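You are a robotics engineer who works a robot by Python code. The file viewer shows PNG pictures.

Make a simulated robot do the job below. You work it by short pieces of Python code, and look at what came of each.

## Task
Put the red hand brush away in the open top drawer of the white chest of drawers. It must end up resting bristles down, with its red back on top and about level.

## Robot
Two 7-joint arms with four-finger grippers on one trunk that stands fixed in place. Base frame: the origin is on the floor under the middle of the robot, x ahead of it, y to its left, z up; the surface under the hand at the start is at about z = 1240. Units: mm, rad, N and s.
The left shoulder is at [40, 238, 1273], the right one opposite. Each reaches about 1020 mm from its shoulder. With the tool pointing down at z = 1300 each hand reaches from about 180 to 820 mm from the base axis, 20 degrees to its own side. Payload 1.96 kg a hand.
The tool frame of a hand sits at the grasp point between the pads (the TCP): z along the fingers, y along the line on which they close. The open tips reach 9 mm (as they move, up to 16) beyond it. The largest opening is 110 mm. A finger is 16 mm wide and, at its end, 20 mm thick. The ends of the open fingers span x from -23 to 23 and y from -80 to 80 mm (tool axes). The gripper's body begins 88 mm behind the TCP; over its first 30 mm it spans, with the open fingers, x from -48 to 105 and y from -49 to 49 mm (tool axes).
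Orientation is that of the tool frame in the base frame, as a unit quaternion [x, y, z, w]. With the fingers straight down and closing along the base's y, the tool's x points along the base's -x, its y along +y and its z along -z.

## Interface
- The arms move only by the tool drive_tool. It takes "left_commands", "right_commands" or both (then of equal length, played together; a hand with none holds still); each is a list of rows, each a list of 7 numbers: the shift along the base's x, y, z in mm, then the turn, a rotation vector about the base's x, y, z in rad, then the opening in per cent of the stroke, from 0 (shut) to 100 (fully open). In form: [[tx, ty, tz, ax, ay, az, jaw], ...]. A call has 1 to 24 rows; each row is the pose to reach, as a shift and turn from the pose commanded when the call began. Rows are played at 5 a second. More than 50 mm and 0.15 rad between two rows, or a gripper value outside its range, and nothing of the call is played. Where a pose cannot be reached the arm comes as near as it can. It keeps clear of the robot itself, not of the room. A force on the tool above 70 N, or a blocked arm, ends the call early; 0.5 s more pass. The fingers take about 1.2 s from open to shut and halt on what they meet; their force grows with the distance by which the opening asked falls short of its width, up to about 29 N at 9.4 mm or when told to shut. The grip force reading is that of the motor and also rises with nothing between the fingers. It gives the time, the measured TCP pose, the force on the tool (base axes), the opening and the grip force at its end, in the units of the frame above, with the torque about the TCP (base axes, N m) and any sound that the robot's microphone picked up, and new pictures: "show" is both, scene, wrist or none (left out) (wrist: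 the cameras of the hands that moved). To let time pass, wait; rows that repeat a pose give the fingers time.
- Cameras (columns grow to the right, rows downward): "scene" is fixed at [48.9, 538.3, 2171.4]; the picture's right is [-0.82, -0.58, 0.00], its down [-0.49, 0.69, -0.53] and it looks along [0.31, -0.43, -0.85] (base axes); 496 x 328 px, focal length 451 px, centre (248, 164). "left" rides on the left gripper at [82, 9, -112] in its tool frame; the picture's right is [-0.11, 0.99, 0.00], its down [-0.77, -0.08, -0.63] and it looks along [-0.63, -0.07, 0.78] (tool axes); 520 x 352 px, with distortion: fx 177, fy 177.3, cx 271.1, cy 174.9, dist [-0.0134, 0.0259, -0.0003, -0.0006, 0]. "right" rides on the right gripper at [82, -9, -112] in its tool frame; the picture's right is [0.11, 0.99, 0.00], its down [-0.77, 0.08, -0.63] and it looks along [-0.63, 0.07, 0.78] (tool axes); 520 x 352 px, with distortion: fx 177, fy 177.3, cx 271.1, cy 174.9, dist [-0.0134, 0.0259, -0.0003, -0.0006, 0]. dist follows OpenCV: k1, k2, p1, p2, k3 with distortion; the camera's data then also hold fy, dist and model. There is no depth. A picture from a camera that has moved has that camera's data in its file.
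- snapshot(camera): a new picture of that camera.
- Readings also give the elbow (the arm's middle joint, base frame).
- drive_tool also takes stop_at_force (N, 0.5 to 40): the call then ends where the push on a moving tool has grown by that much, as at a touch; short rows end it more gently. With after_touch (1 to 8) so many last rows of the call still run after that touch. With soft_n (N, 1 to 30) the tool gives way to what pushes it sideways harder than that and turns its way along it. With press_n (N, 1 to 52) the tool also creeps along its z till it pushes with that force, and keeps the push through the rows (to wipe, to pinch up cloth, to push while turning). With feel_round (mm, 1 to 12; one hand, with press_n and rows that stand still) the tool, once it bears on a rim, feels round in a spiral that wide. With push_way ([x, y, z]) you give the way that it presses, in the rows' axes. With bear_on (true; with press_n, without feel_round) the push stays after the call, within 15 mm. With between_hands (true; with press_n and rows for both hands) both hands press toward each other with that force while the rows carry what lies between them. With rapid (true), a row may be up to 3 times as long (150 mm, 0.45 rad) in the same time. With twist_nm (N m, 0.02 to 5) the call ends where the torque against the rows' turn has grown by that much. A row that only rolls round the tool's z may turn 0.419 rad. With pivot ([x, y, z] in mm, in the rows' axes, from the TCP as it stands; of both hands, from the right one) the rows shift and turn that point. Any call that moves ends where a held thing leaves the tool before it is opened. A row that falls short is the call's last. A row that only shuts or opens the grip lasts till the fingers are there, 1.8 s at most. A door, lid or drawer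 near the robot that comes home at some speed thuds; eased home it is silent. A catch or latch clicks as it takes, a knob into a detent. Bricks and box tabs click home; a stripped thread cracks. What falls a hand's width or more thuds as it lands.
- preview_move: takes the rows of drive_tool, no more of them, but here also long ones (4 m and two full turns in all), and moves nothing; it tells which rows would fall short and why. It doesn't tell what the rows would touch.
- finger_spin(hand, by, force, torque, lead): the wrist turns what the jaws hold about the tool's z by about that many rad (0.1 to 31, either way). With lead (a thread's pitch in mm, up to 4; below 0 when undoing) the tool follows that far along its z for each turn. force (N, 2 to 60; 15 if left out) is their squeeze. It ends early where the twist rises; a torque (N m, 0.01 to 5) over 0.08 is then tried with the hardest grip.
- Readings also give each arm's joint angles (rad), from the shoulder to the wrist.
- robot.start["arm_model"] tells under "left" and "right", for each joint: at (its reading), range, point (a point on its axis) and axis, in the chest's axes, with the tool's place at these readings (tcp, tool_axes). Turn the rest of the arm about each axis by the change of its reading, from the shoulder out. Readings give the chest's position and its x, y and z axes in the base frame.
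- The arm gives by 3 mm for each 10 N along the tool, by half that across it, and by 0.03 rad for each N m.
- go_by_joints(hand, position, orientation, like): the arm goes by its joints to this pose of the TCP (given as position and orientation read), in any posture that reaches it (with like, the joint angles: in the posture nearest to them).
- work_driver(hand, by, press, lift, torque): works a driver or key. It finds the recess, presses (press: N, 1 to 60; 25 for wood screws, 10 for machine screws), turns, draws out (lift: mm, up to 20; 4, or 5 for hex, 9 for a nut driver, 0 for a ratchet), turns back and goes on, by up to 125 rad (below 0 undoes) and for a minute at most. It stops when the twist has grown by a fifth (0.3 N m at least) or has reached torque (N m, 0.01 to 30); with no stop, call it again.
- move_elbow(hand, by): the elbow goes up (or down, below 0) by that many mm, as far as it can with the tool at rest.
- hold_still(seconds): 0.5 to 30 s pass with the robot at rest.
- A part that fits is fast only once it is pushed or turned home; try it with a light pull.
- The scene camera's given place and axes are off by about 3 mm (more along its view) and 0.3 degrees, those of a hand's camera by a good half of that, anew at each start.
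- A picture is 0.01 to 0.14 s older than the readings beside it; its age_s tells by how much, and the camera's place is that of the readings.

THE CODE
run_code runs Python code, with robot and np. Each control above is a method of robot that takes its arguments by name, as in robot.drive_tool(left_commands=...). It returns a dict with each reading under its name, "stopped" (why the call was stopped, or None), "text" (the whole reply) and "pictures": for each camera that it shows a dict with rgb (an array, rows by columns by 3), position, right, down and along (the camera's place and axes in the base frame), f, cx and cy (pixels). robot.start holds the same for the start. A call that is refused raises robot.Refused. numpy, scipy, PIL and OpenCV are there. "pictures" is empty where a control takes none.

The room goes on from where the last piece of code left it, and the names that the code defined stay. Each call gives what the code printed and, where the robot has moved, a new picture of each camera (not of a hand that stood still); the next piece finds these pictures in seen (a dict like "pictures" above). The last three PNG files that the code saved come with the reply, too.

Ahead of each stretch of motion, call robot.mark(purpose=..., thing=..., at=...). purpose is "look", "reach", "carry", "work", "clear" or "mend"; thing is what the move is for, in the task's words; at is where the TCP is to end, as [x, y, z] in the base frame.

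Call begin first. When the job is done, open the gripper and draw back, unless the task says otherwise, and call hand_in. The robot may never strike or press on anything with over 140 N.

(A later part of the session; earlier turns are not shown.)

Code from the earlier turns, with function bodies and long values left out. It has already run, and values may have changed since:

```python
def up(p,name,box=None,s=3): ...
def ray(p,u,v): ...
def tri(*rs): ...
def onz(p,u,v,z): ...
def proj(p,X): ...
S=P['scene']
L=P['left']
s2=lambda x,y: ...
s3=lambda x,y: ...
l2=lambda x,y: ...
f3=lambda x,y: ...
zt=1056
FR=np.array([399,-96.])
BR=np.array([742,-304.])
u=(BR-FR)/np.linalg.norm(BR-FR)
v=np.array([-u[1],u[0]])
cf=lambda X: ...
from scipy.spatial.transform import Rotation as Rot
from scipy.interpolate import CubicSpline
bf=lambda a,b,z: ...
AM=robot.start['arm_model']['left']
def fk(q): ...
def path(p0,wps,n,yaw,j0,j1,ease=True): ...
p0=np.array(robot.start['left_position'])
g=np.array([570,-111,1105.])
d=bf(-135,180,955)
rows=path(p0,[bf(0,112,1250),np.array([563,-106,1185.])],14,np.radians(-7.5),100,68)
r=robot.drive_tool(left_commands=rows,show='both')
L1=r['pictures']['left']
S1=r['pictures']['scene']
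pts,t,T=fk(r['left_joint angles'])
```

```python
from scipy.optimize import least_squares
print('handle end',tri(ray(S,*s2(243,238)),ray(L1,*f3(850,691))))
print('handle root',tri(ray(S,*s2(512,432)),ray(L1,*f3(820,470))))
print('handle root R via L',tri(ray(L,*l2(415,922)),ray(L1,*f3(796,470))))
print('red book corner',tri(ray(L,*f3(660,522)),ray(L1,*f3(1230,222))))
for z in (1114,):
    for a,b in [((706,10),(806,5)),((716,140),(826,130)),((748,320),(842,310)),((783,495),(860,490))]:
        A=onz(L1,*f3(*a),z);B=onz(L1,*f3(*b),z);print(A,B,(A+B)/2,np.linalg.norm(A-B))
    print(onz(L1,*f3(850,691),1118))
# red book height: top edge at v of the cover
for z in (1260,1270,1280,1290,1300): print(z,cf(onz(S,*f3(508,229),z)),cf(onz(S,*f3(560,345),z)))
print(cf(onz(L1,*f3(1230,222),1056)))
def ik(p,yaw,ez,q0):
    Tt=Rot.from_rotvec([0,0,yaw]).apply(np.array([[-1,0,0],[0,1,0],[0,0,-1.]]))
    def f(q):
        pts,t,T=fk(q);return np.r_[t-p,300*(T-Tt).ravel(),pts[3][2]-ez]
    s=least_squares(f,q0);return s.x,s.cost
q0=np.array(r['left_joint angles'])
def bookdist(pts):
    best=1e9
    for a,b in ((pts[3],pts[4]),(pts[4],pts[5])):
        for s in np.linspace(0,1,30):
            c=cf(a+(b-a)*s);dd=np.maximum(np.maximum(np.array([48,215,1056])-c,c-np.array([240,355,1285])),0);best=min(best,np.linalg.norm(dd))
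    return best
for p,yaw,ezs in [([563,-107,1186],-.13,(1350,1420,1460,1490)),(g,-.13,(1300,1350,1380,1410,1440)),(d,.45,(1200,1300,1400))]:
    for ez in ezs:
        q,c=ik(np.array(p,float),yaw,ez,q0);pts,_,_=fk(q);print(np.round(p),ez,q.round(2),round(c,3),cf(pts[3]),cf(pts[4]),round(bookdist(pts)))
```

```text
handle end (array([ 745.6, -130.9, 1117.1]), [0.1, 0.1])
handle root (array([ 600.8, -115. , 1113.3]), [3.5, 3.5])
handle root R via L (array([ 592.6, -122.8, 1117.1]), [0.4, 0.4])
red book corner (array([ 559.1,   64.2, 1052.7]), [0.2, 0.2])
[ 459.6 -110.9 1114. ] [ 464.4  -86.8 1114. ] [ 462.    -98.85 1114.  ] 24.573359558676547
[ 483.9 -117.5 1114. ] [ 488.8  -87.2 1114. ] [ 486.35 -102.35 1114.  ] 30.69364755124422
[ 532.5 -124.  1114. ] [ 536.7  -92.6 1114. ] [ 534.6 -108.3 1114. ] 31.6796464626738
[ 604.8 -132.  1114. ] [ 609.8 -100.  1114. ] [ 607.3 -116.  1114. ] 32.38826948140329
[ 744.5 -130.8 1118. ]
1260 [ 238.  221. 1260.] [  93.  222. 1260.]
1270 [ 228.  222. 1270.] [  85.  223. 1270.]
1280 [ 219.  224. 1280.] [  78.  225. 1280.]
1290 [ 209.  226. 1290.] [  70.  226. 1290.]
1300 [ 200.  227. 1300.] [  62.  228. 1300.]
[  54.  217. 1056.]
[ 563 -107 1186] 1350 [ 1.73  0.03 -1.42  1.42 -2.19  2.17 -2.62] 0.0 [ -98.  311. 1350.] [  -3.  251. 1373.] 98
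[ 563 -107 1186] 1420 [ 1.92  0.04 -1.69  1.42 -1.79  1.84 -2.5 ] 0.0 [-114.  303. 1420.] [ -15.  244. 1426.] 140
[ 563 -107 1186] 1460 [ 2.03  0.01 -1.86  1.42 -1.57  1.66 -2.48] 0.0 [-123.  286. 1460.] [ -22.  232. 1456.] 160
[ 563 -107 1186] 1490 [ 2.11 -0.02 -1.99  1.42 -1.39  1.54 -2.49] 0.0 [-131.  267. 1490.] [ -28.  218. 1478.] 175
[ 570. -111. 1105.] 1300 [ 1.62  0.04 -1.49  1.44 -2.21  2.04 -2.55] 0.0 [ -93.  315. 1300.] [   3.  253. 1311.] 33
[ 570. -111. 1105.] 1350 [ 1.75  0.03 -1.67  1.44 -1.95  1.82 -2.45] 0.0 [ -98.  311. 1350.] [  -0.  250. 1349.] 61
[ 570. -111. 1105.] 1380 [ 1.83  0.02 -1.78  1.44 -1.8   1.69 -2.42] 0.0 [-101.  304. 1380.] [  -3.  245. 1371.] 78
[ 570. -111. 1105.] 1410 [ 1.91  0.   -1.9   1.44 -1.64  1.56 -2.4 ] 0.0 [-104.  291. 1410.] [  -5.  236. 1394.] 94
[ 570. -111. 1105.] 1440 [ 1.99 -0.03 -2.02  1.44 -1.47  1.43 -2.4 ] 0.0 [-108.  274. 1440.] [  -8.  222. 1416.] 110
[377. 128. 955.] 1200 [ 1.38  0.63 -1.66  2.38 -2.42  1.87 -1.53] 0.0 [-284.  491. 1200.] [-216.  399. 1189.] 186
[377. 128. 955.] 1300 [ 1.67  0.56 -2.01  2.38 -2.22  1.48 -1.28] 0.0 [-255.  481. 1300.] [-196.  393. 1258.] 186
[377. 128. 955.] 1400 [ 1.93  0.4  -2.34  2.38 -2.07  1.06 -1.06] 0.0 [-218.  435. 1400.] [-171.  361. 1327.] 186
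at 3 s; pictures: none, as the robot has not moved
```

```python
g=np.array([570,-112,1106.])
robot.mark(purpose='reach',thing='red hand brush',at=g.tolist())
r=robot.move_elbow(hand='left',by=110);print(r['left_position'],r['left_elbow'],r['left_joint angles'],r['stopped'])
cmd=np.array([563,-106,1185.])
if r['left_elbow'][2]>1430:
    rows=path(cmd,[g+[0,0.7,0]],6,np.radians(1.1),68,60)
    r=robot.drive_tool(left_commands=rows,show='both');print(r['text'])
    L2=r['pictures']['left'];S2=r['pictures']['scene']
    up(L2,'l.png',s=3);up(S2,'s.png',(100,20,330,200),s=6)
    pts,t,T=fk(r['left_joint angles']);print(bookdist(pts))
```

```text
[562.4, -107.1, 1186.6] [440.7, 213.7, 1461.5] [2.028, 0.014, -1.857, 1.422, -1.569, 1.663, -2.478] None
clock: 6.3
left_position: [569.9, -111.6, 1106.3]
left_orientation: [0.057, 0.998, 0.0, -0.002]
left_force: [-0.7, 0.4, -0.6]
left_ft_torque: [0.01, -0.01, -0.03]
left_width: 67.2
left_grasp_force: 2.2
left_joint angles: [1.913, -0.003, -1.901, 1.438, -1.632, 1.56, -2.386]
left_elbow: [460.1, 204.1, 1411.7]
right_position: [336.4, -543.6, 1374.0]
right_orientation: [0.0, 1.0, 0.0, 0.0]
right_force: [0.8, -0.2, 0.4]
right_ft_torque: [-0.02, -0.01, 0.02]
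right_width: 109.9
right_grasp_force: 0.0
right_joint angles: [0.239, 2.447, -0.202, 1.826, -1.278, 1.792, 2.595]
right_elbow: [-11.4, -526.3, 1608.0]
left joints allow a turn about the tool's z of: [0.524, -5.411]
chest position: [-0.2, 0.3, 1274.4]
chest axes: [[1.0, 0.0, 0.0001], [0.0, 1.0, 0.0], [-0.0001, 0.0, 1.0]]
96.93296652842108
at 6 s; pictures: scene, left, l.png, s.png
```

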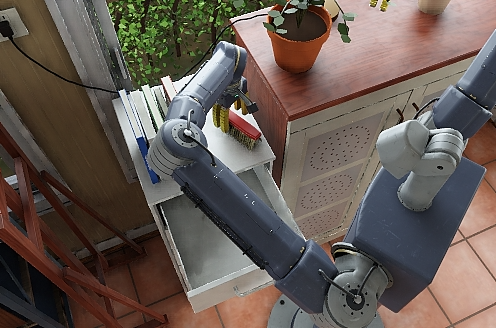

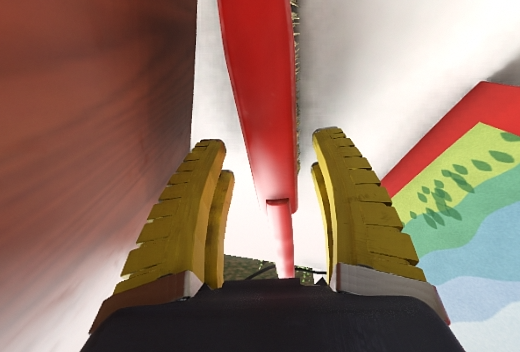

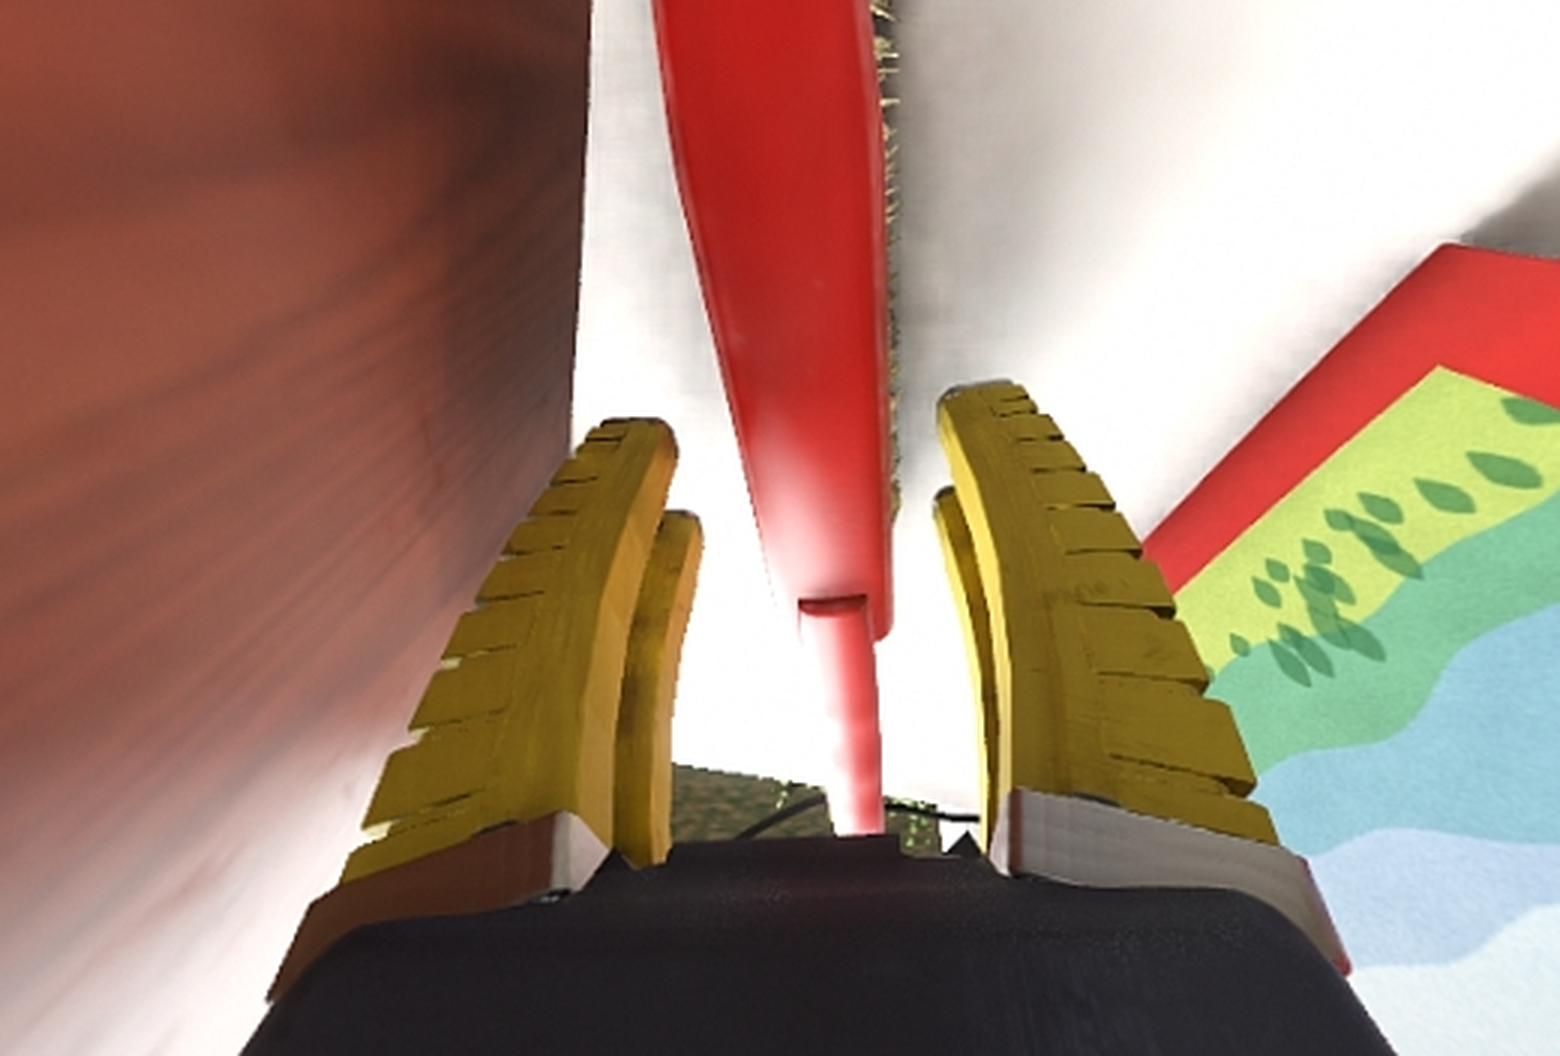

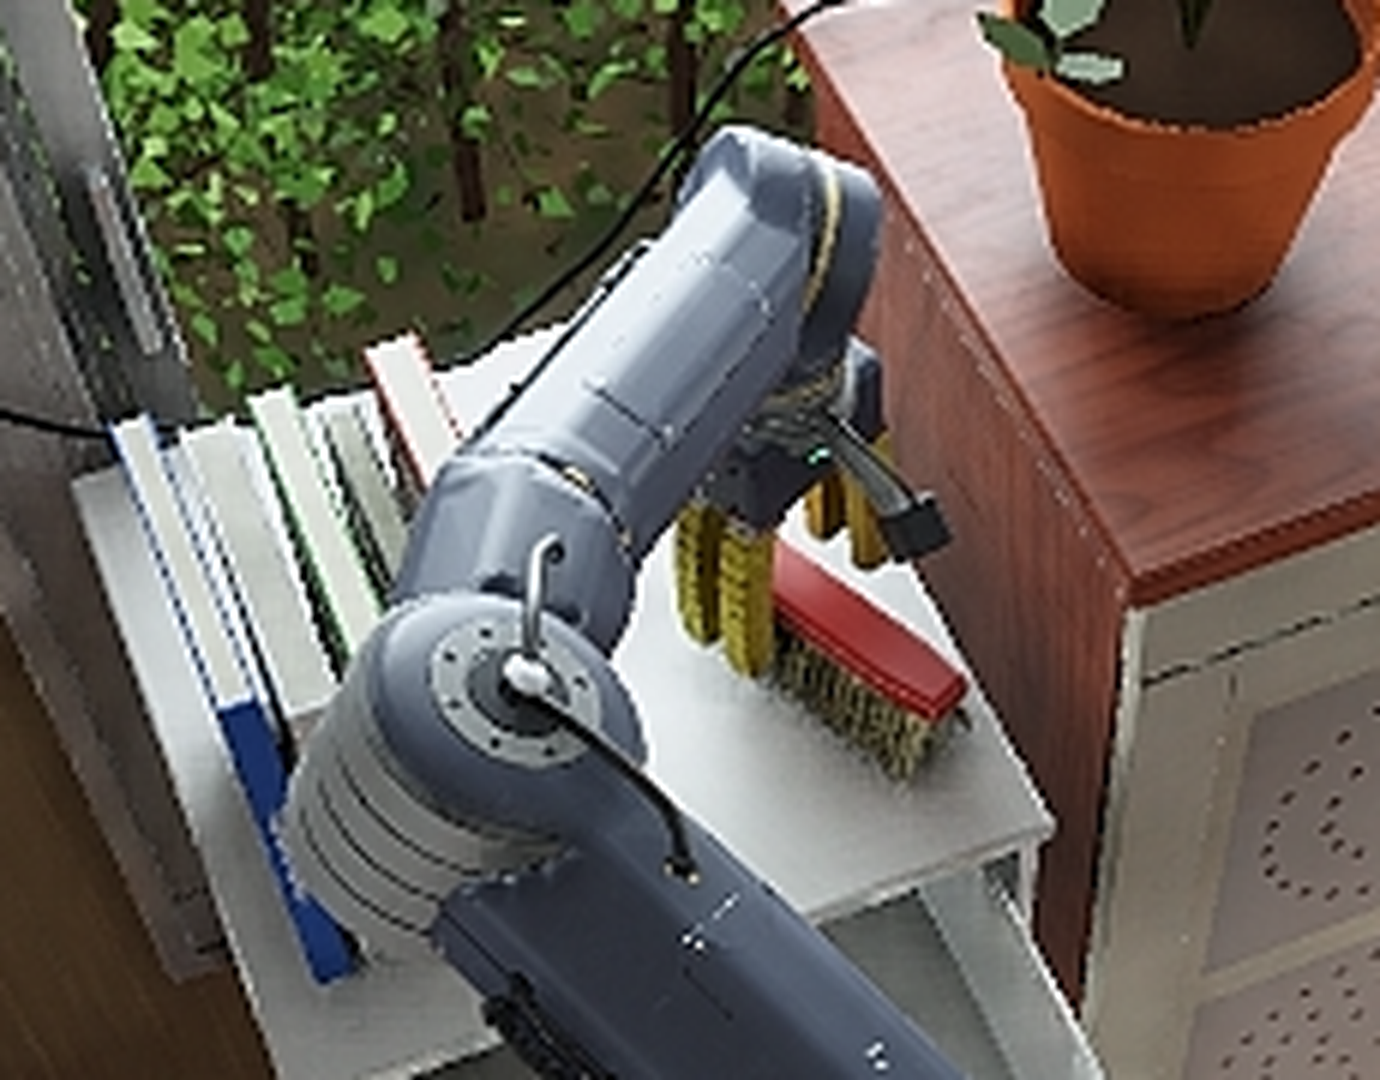

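```python
print('root',tri(ray(L1,*f3(820,465)),ray(L2,*f3(833,597))))
r=robot.drive_tool(left_commands=[[0,0,0,0,0,0,0]],show='both');print(r['text'])
L3=r['pictures']['left'];S3=r['pictures']['scene']
up(L3,'l.png',s=3);up(S3,'s.png',(100,20,330,328),s=5)
```

```text
root (array([ 591.4, -112.9, 1118.2]), [0.0, 0.0])
clock: 7.5
left_position: [570.2, -111.7, 1106.5]
left_orientation: [0.057, 0.998, 0.0, -0.002]
left_force: [0.4, -0.3, 0.4]
left_mean force: [-0.02, -0.06, 0.19]
left_ft_torque: [0.0, -0.05, -0.01]
left_width: 33.4
left_grasp_force: 29.3
left_joint angles: [1.913, -0.003, -1.901, 1.436, -1.632, 1.56, -2.388]
left_elbow: [460.1, 204.1, 1411.7]
right_position: [336.4, -543.6, 1374.0]
right_orientation: [0.0, 1.0, 0.0, 0.0]
right_force: [0.9, 0.9, 0.8]
right_mean force: [0.25, -0.02, 0.08]
right_ft_torque: [0.01, 0.03, 0.02]
right_width: 109.9
right_grasp_force: 0.0
right_joint angles: [0.239, 2.447, -0.202, 1.826, -1.278, 1.792, 2.595]
right_elbow: [-11.4, -526.3, 1608.0]
left joints allow a turn about the tool's z of: [0.524, -5.411]
chest position: [-0.1, 0.3, 1274.4]
chest axes: [[1.0, 0.0, 0.0], [0.0, 1.0, 0.0], [0.0, 0.0, 1.0]]
at 8 s; pictures: scene, left, l.png, s.png
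```

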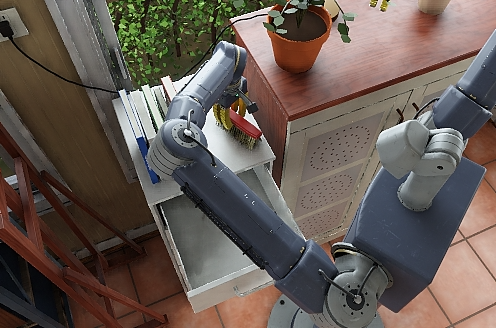

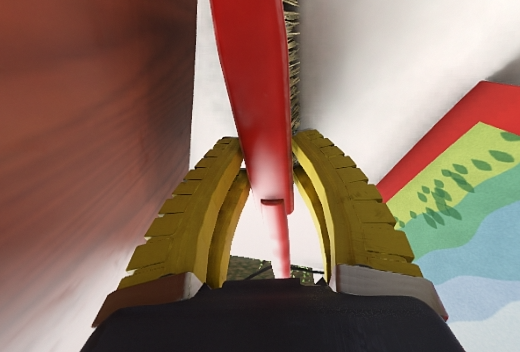

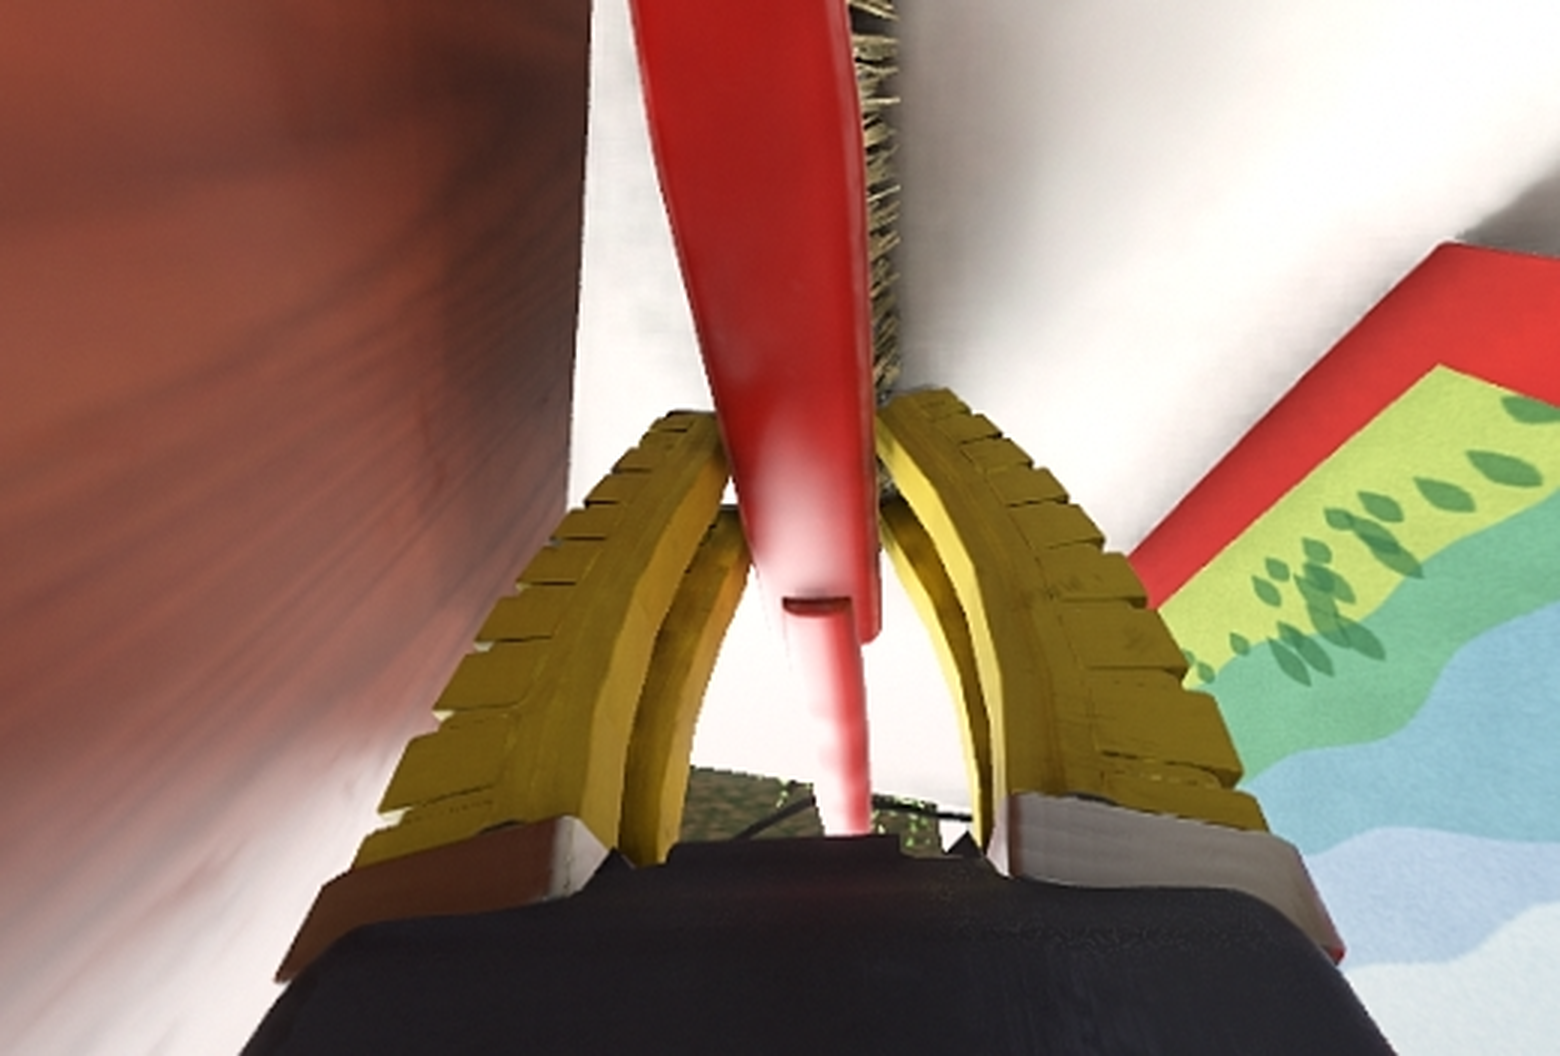

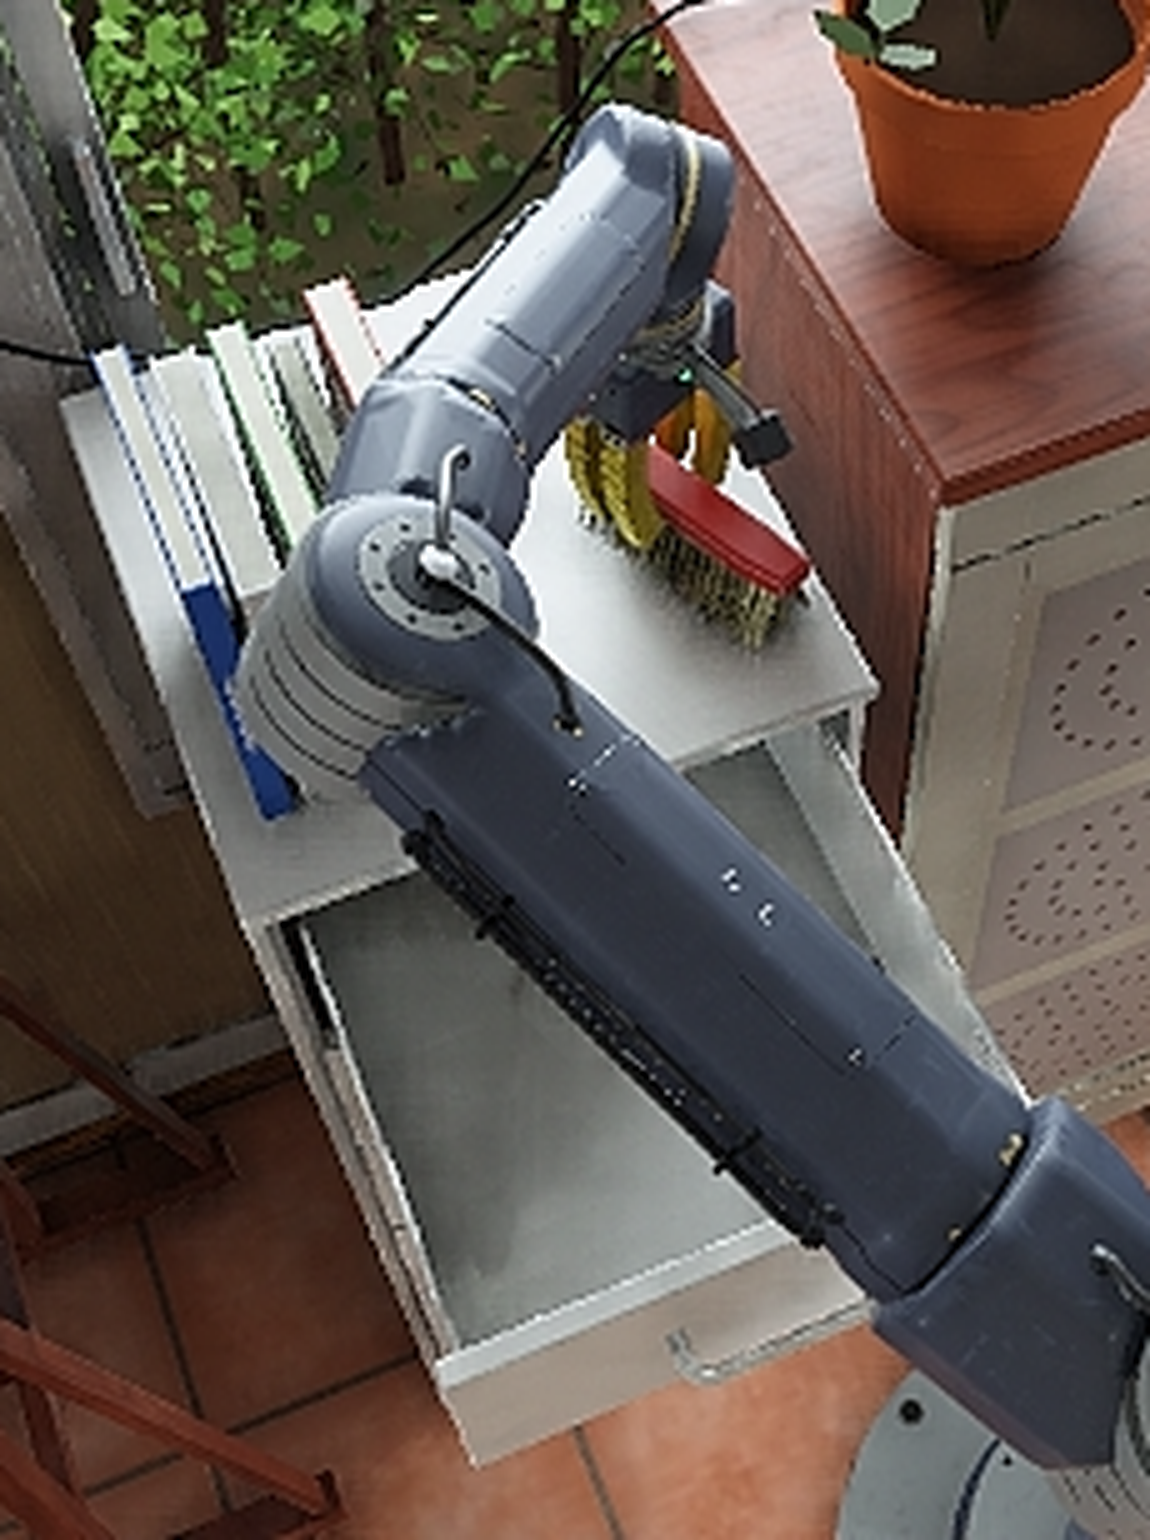

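```python
from scipy.interpolate import PchipInterpolator
pg=np.array(r['left_position']);c0=cf(pg);print(c0)
W=np.array([[c0[0],c0[1],pg[2],24.7],[c0[0]-6,c0[1]+1,1135,24.7],[100,82,1155,24.7],[0,90,1155,26],[-90,112,1152,34],[-135,155,1140,47],[-143,173,1120,52]])
dd=np.r_[0,np.cumsum(np.linalg.norm(np.diff(W[:,:3],axis=0),axis=1))];pc=PchipInterpolator(dd/dd[-1],W)
rows=[];n=22;ok=True
b0=bf(*W[0,:3])
for i in range(1,n+1):
    t=i/n;w=pc(t*t*(3-2*t));th=np.radians(w[3]);e=np.array([np.cos(th),np.sin(th)])
    h=w[:2]+177*e;tip=w[:2]-118*e
    db=np.linalg.norm(np.maximum(np.maximum(np.array([50,215])-h,h-np.array([240,355])),0))
    ok&=db>35 and tip[1]>20
    print(w.round(),h.round(),tip.round(),round(db))
    rows.append([*map(float,bf(*w[:3])-b0),0,0,float(np.radians(w[3]-24.7)),0])
pv=robot.preview_move(left_commands=rows)['text'];print(pv,ok)
if ok and 'every row' in pv:
    robot.mark(purpose='carry',thing='red hand brush',at=bf(-143,173,960).round().tolist())
    r=robot.drive_tool(left_commands=rows,show='both');print(r['text'])
    L4=r['pictures']['left'];S4=r['pictures']['scene']
    up(L4,'l.png',s=3);up(S4,'s.png',(100,60,340,328),s=5)
```

```text
[ 155.   75. 1106.]
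[ 155.   75. 1109.   25.] [316. 149.] [48. 26.] 100
[ 154.   75. 1116.   25.] [315. 149.] [47. 26.] 100
[ 152.   76. 1127.   25.] [313. 149.] [45. 26.] 98
[ 148.   76. 1137.   25.] [309. 150.] [41. 27.] 95
[ 136.   78. 1145.   25.] [297. 152.] [29. 28.] 85
[ 116.   80. 1153.   25.] [277. 154.] [ 9. 31.] 71
[  95.   82. 1155.   25.] [256. 156.] [-12.  33.] 61
[  73.   84. 1155.   25.] [233. 159.] [-34.  35.] 56
[  49.   86. 1155.   25.] [209. 161.] [-58.  36.] 54
[  24.   88. 1155.   25.] [184. 164.] [-82.  37.] 51
[  -1.   90. 1155.   26.] [158. 168.] [-107.   38.] 47
[ -26.   94. 1155.   27.] [132. 175.] [-131.   40.] 40
[ -51.   99. 1154.   29.] [104. 185.] [-154.   42.] 30
[ -74.  106. 1153.   32.] [ 77. 199.] [-174.   44.] 16
[ -93.  113. 1152.   34.] [ 53. 214.] [-190.   47.] 1
[-110.  126. 1149.   38.] [ 29. 236.] [-203.   53.] 21
[-124.  140. 1146.   43.] [  6. 260.] [-211.   60.] 44
[-133.  152. 1141.   46.] [-11. 280.] [-215.   67.] 61
[-138.  161. 1135.   49.] [-22. 294.] [-216.   72.] 72
[-141.  168. 1127.   51.] [-29. 304.] [-216.   77.] 79
[-143.  172. 1122.   52.] [-33. 310.] [-216.   79.] 83
[-143.  173. 1120.   52.] [-34. 312.] [-216.   80.] 84
every row is in reach False
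at 8 s; pictures: scene
```

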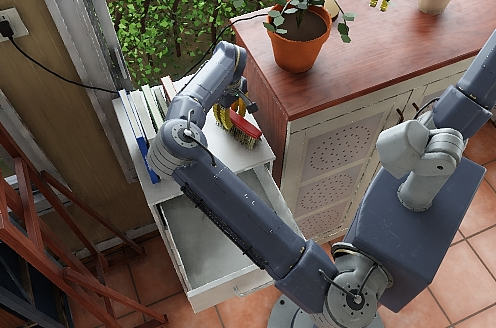

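```python
W=np.array([[c0[0],c0[1],pg[2],24.7],[c0[0]-6,c0[1]+1,1135,24.7],[100,79,1155,24.7],[0,81,1155,24.7],[-90,88,1154,26],[-135,120,1145,36],[-143,173,1120,52]])
dd=np.r_[0,np.cumsum(np.linalg.norm(np.diff(W*[1,1,1,3],axis=0),axis=1))];pc=PchipInterpolator(dd/dd[-1],W)
rows=[];n=23;ok=True
for i in range(1,n+1):
    t=i/n;w=pc(t*t*(3-2*t));th=np.radians(w[3]);e=np.array([np.cos(th),np.sin(th)])
    h=w[:2]+177*e;tip=w[:2]-118*e
    db=np.linalg.norm(np.maximum(np.maximum(np.array([50,215])-h,h-np.array([240,355])),0))
    ok&=db>30 and tip[1]>20
    print(w.round(),h.round(),tip.round(),round(db))
    rows.append([*map(float,bf(*w[:3])-b0),0,0,float(np.radians(w[3]-24.7)),0])
pv=robot.preview_move(left_commands=rows)['text'];print(pv,ok)
if ok and 'every row' in pv:
    robot.mark(purpose='carry',thing='red hand brush',at=bf(-143,173,960).round().tolist())
    r=robot.drive_tool(left_commands=rows,show='both');print(r['text'])
    L4=r['pictures']['left'];S4=r['pictures']['scene']
    up(L4,'l.png',s=3);up(S4,'s.png',(100,60,340,328),s=5)
```

```text
[ 155.   75. 1109.   25.] [316. 149.] [48. 26.] 100
[ 154.   75. 1117.   25.] [315. 149.] [47. 26.] 100
[ 152.   76. 1128.   25.] [313. 150.] [45. 26.] 98
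[ 147.   76. 1137.   25.] [308. 150.] [40. 27.] 94
[ 135.   77. 1146.   25.] [295. 151.] [27. 28.] 85
[ 113.   78. 1153.   25.] [274. 152.] [ 6. 29.] 71
[  91.   79. 1155.   25.] [252. 153.] [-16.  30.] 63
[  68.   80. 1155.   25.] [229. 154.] [-39.  30.] 61
[  43.   80. 1155.   25.] [203. 154.] [-65.  31.] 61
[  16.   81. 1155.   25.] [177. 155.] [-91.  31.] 60
[ -11.   81. 1155.   25.] [150. 155.] [-118.   32.] 60
[ -39.   83. 1155.   25.] [122. 157.] [-146.   33.] 58
[ -66.   85. 1154.   25.] [ 94. 161.] [-173.   34.] 54
[ -90.   88. 1154.   26.] [ 69. 166.] [-196.   36.] 49
[-112.   97. 1152.   29.] [ 44. 181.] [-215.   40.] 34
[-129.  111. 1148.   33.] [ 19. 207.] [-228.   46.] 32
[-136.  124. 1144.   37.] [  5. 231.] [-230.   53.] 45
[-139.  136. 1138.   41.] [ -6. 252.] [-228.   59.] 56
[-141.  148. 1133.   45.] [-15. 272.] [-225.   65.] 65
[-142.  158. 1128.   48.] [-23. 289.] [-222.   71.] 73
[-143.  166. 1124.   50.] [-29. 301.] [-219.   76.] 79
[-143.  171. 1121.   51.] [-33. 310.] [-217.   79.] 83
[-143.  173. 1120.   52.] [-34. 312.] [-216.   80.] 84
every row is in reach True
clock: 12.4
left_position: [366.7, 126.9, 1119.2]
left_orientation: [-0.182, 0.983, -0.002, 0.0]
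left_force: [0.5, 0.0, -2.1]
left_ft_torque: [0.02, 0.0, -0.01]
left_width: 32.9
left_grasp_force: 30.2
left_joint angles: [2.042, 0.592, -1.862, 2.421, -1.761, 1.511, -1.482]
left_elbow: [387.8, 458.5, 1440.0]
right_position: [336.5, -543.7, 1374.0]
right_orientation: [0.0, 1.0, 0.0, 0.0]
right_force: [-0.6, -0.9, 1.0]
right_ft_torque: [0.0, 0.0, 0.02]
right_width: 109.9
right_grasp_force: 0.1
right_joint angles: [0.239, 2.447, -0.202, 1.826, -1.278, 1.792, 2.595]
right_elbow: [-11.4, -526.3, 1608.0]
left joints allow a turn about the tool's z of: [1.396, -5.061]
chest position: [-0.1, 0.3, 1274.4]
chest axes: [[1.0, 0.0, 0.0], [0.0, 1.0, 0.0], [0.0, 0.0, 1.0]]
at 12 s; pictures: scene, left, l.png, s.png
```

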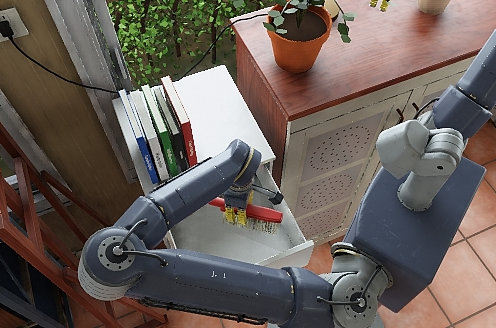

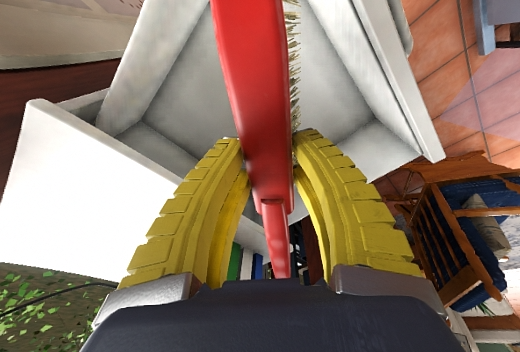

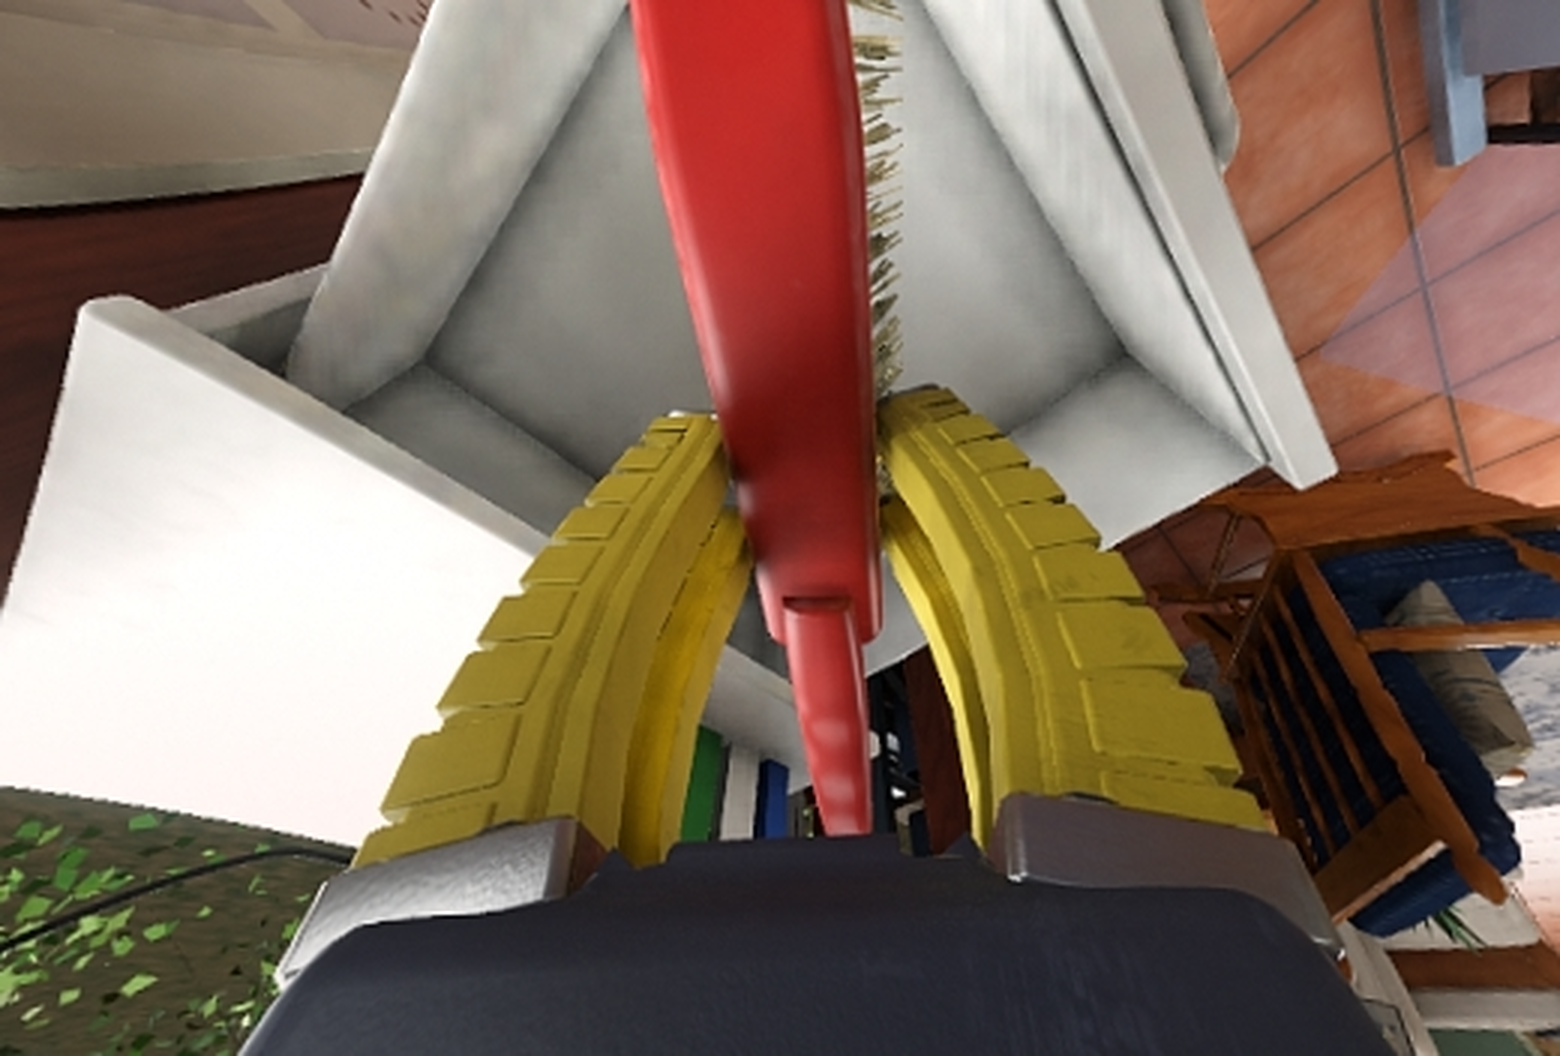

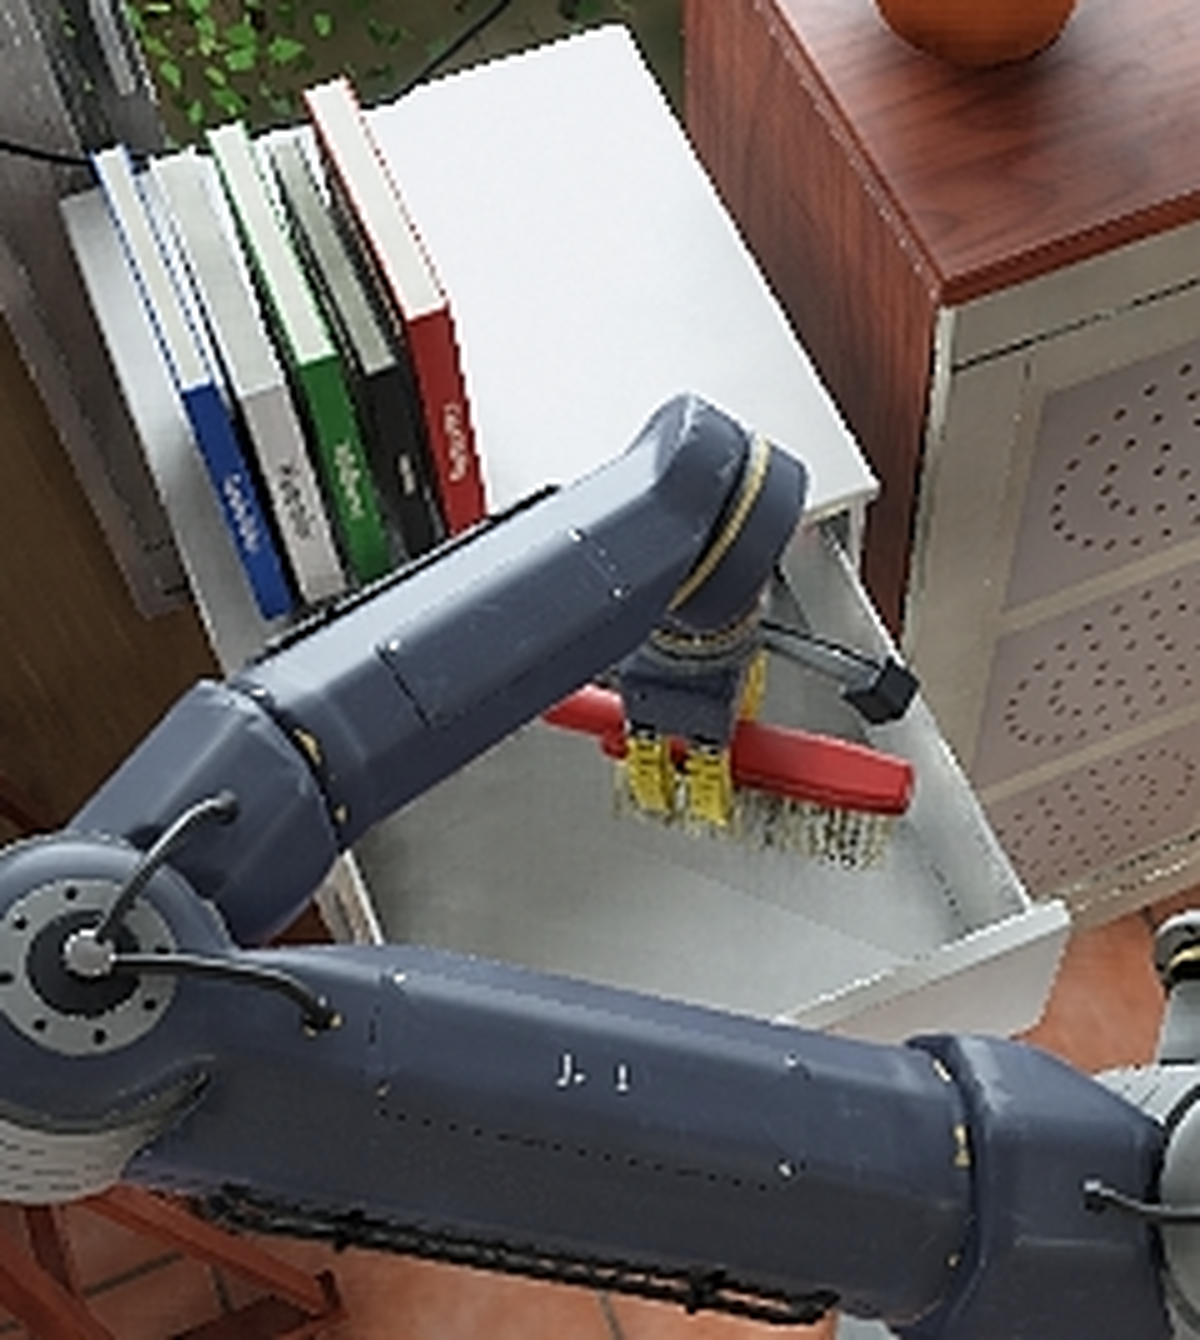

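```python
for n,a,b in [('floor BR',(500,372),(424,360)),('floor FL',(988,148),(1127,354)),('wall top FL',(1058,168),(1264,464)),('front L inner',(1088,174),(1300,488)),('top FR',(320,333),(80,306))]:
    X,e=tri(ray(L,*f3(*a)),ray(L4,*f3(*b)));print(n,cf(X),e)
for z in (930,920,910,900):
    print(z,[cf(onz(L4,*f3(*q),z)) for q in [(424,360),(625,10),(590,475),(1127,354),(925,5),(1015,430)]])
print([cf(onz(L4,*f3(*q),1055)) for q in [(80,306),(520,550),(780,690)]])
# brush roll in the grip: bristle edge vs. back, before and after closing
for nm,p,root,br in [('before',L2,(833,597),(899,100)),('after',L3,(817,597),(900,100))]:
    print(nm,onz(p,*f3(*root),1118),onz(p,*f3(*br),1056))
```

```text
floor BR [ 91.  29. 876.] [0.7, 0.7]
floor FL [-259.  352.  884.] [0.6, 0.6]
wall top FL [-262.  359. 1014.] [0.3, 0.3]
front L inner [-266.  372. 1025.] [0.0, 0.0]
top FR [  -7.    2. 1060.] [0.1, 0.1]
930 [array([ 45.,  42., 930.]), array([-163.,   42.,  930.]), array([ 46., 151., 930.]), array([-251.,  321.,  930.]), array([-252.,  125.,  930.]), array([-179.,  319.,  930.])]
920 [array([ 53.,  40., 920.]), array([-162.,   40.,  920.]), array([ 55., 152., 920.]), array([-253.,  327.,  920.]), array([-253.,  125.,  920.]), array([-178.,  326.,  920.])]
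910 [array([ 62.,  38., 910.]), array([-161.,   37.,  910.]), array([ 63., 154., 910.]), array([-254.,  334.,  910.]), array([-255.,  125.,  910.]), array([-178.,  333.,  910.])]
900 [array([ 70.,  35., 900.]), array([-159.,   35.,  900.]), array([ 71., 155., 900.]), array([-256.,  341.,  900.]), array([-257.,  126.,  900.]), array([-177.,  340.,  900.])]
[array([  -2.,   -1., 1055.]), array([  -0.,  135., 1055.]), array([  -7.,  288., 1055.])]
before [ 591.6 -113.  1118. ] [ 492.7  -75.3 1056. ]
after [ 591.3 -117.3 1118. ] [ 493.   -75.1 1056. ]
at 12 s; pictures: none, as the robot has not moved
```

```python
robot.mark(purpose='carry',thing='red hand brush',at=bf(-143,173,936).round().tolist())
ax=np.array([np.cos(np.radians(20.8)),np.sin(np.radians(20.8)),0])
rows=[];n=9
for i in range(1,n+1):
    t=i/n;s=t*t*(3-2*t);rows.append([0,0,-158*s,*map(float,ax*np.radians(-3.7)*s),0])
r=robot.drive_tool(left_commands=rows,show='both');print(r['text'])
L5=r['pictures']['left'];S5=r['pictures']['scene']
up(L5,'l.png',s=3);up(S5,'s.png',(100,60,340,328),s=5)
```

```text
clock: 14.7
left_position: [364.6, 125.3, 961.2]
left_orientation: [-0.181, 0.983, -0.035, 0.005]
left_force: [0.3, 0.2, -2.4]
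left_ft_torque: [-0.01, -0.02, 0.02]
left_width: 32.9
left_grasp_force: 30.8
left_joint angles: [1.735, 0.571, -2.075, 2.44, -2.231, 1.349, -1.258]
left_elbow: [424.1, 452.0, 1318.8]
right_position: [336.5, -543.4, 1374.1]
right_orientation: [0.0, 1.0, 0.0, 0.0]
right_force: [0.2, -0.2, 0.5]
right_ft_torque: [-0.01, 0.0, 0.01]
right_width: 109.9
right_grasp_force: 0.0
right_joint angles: [0.239, 2.447, -0.202, 1.826, -1.278, 1.792, 2.595]
right_elbow: [-11.4, -526.3, 1608.0]
left joints allow a turn about the tool's z of: [2.094, -5.061]
chest position: [0.0, 0.5, 1274.4]
chest axes: [[1.0, 0.0, -0.0001], [0.0, 1.0, -0.0002], [0.0001, 0.0002, 1.0]]
at 15 s; pictures: scene, left, l.png, s.png
```

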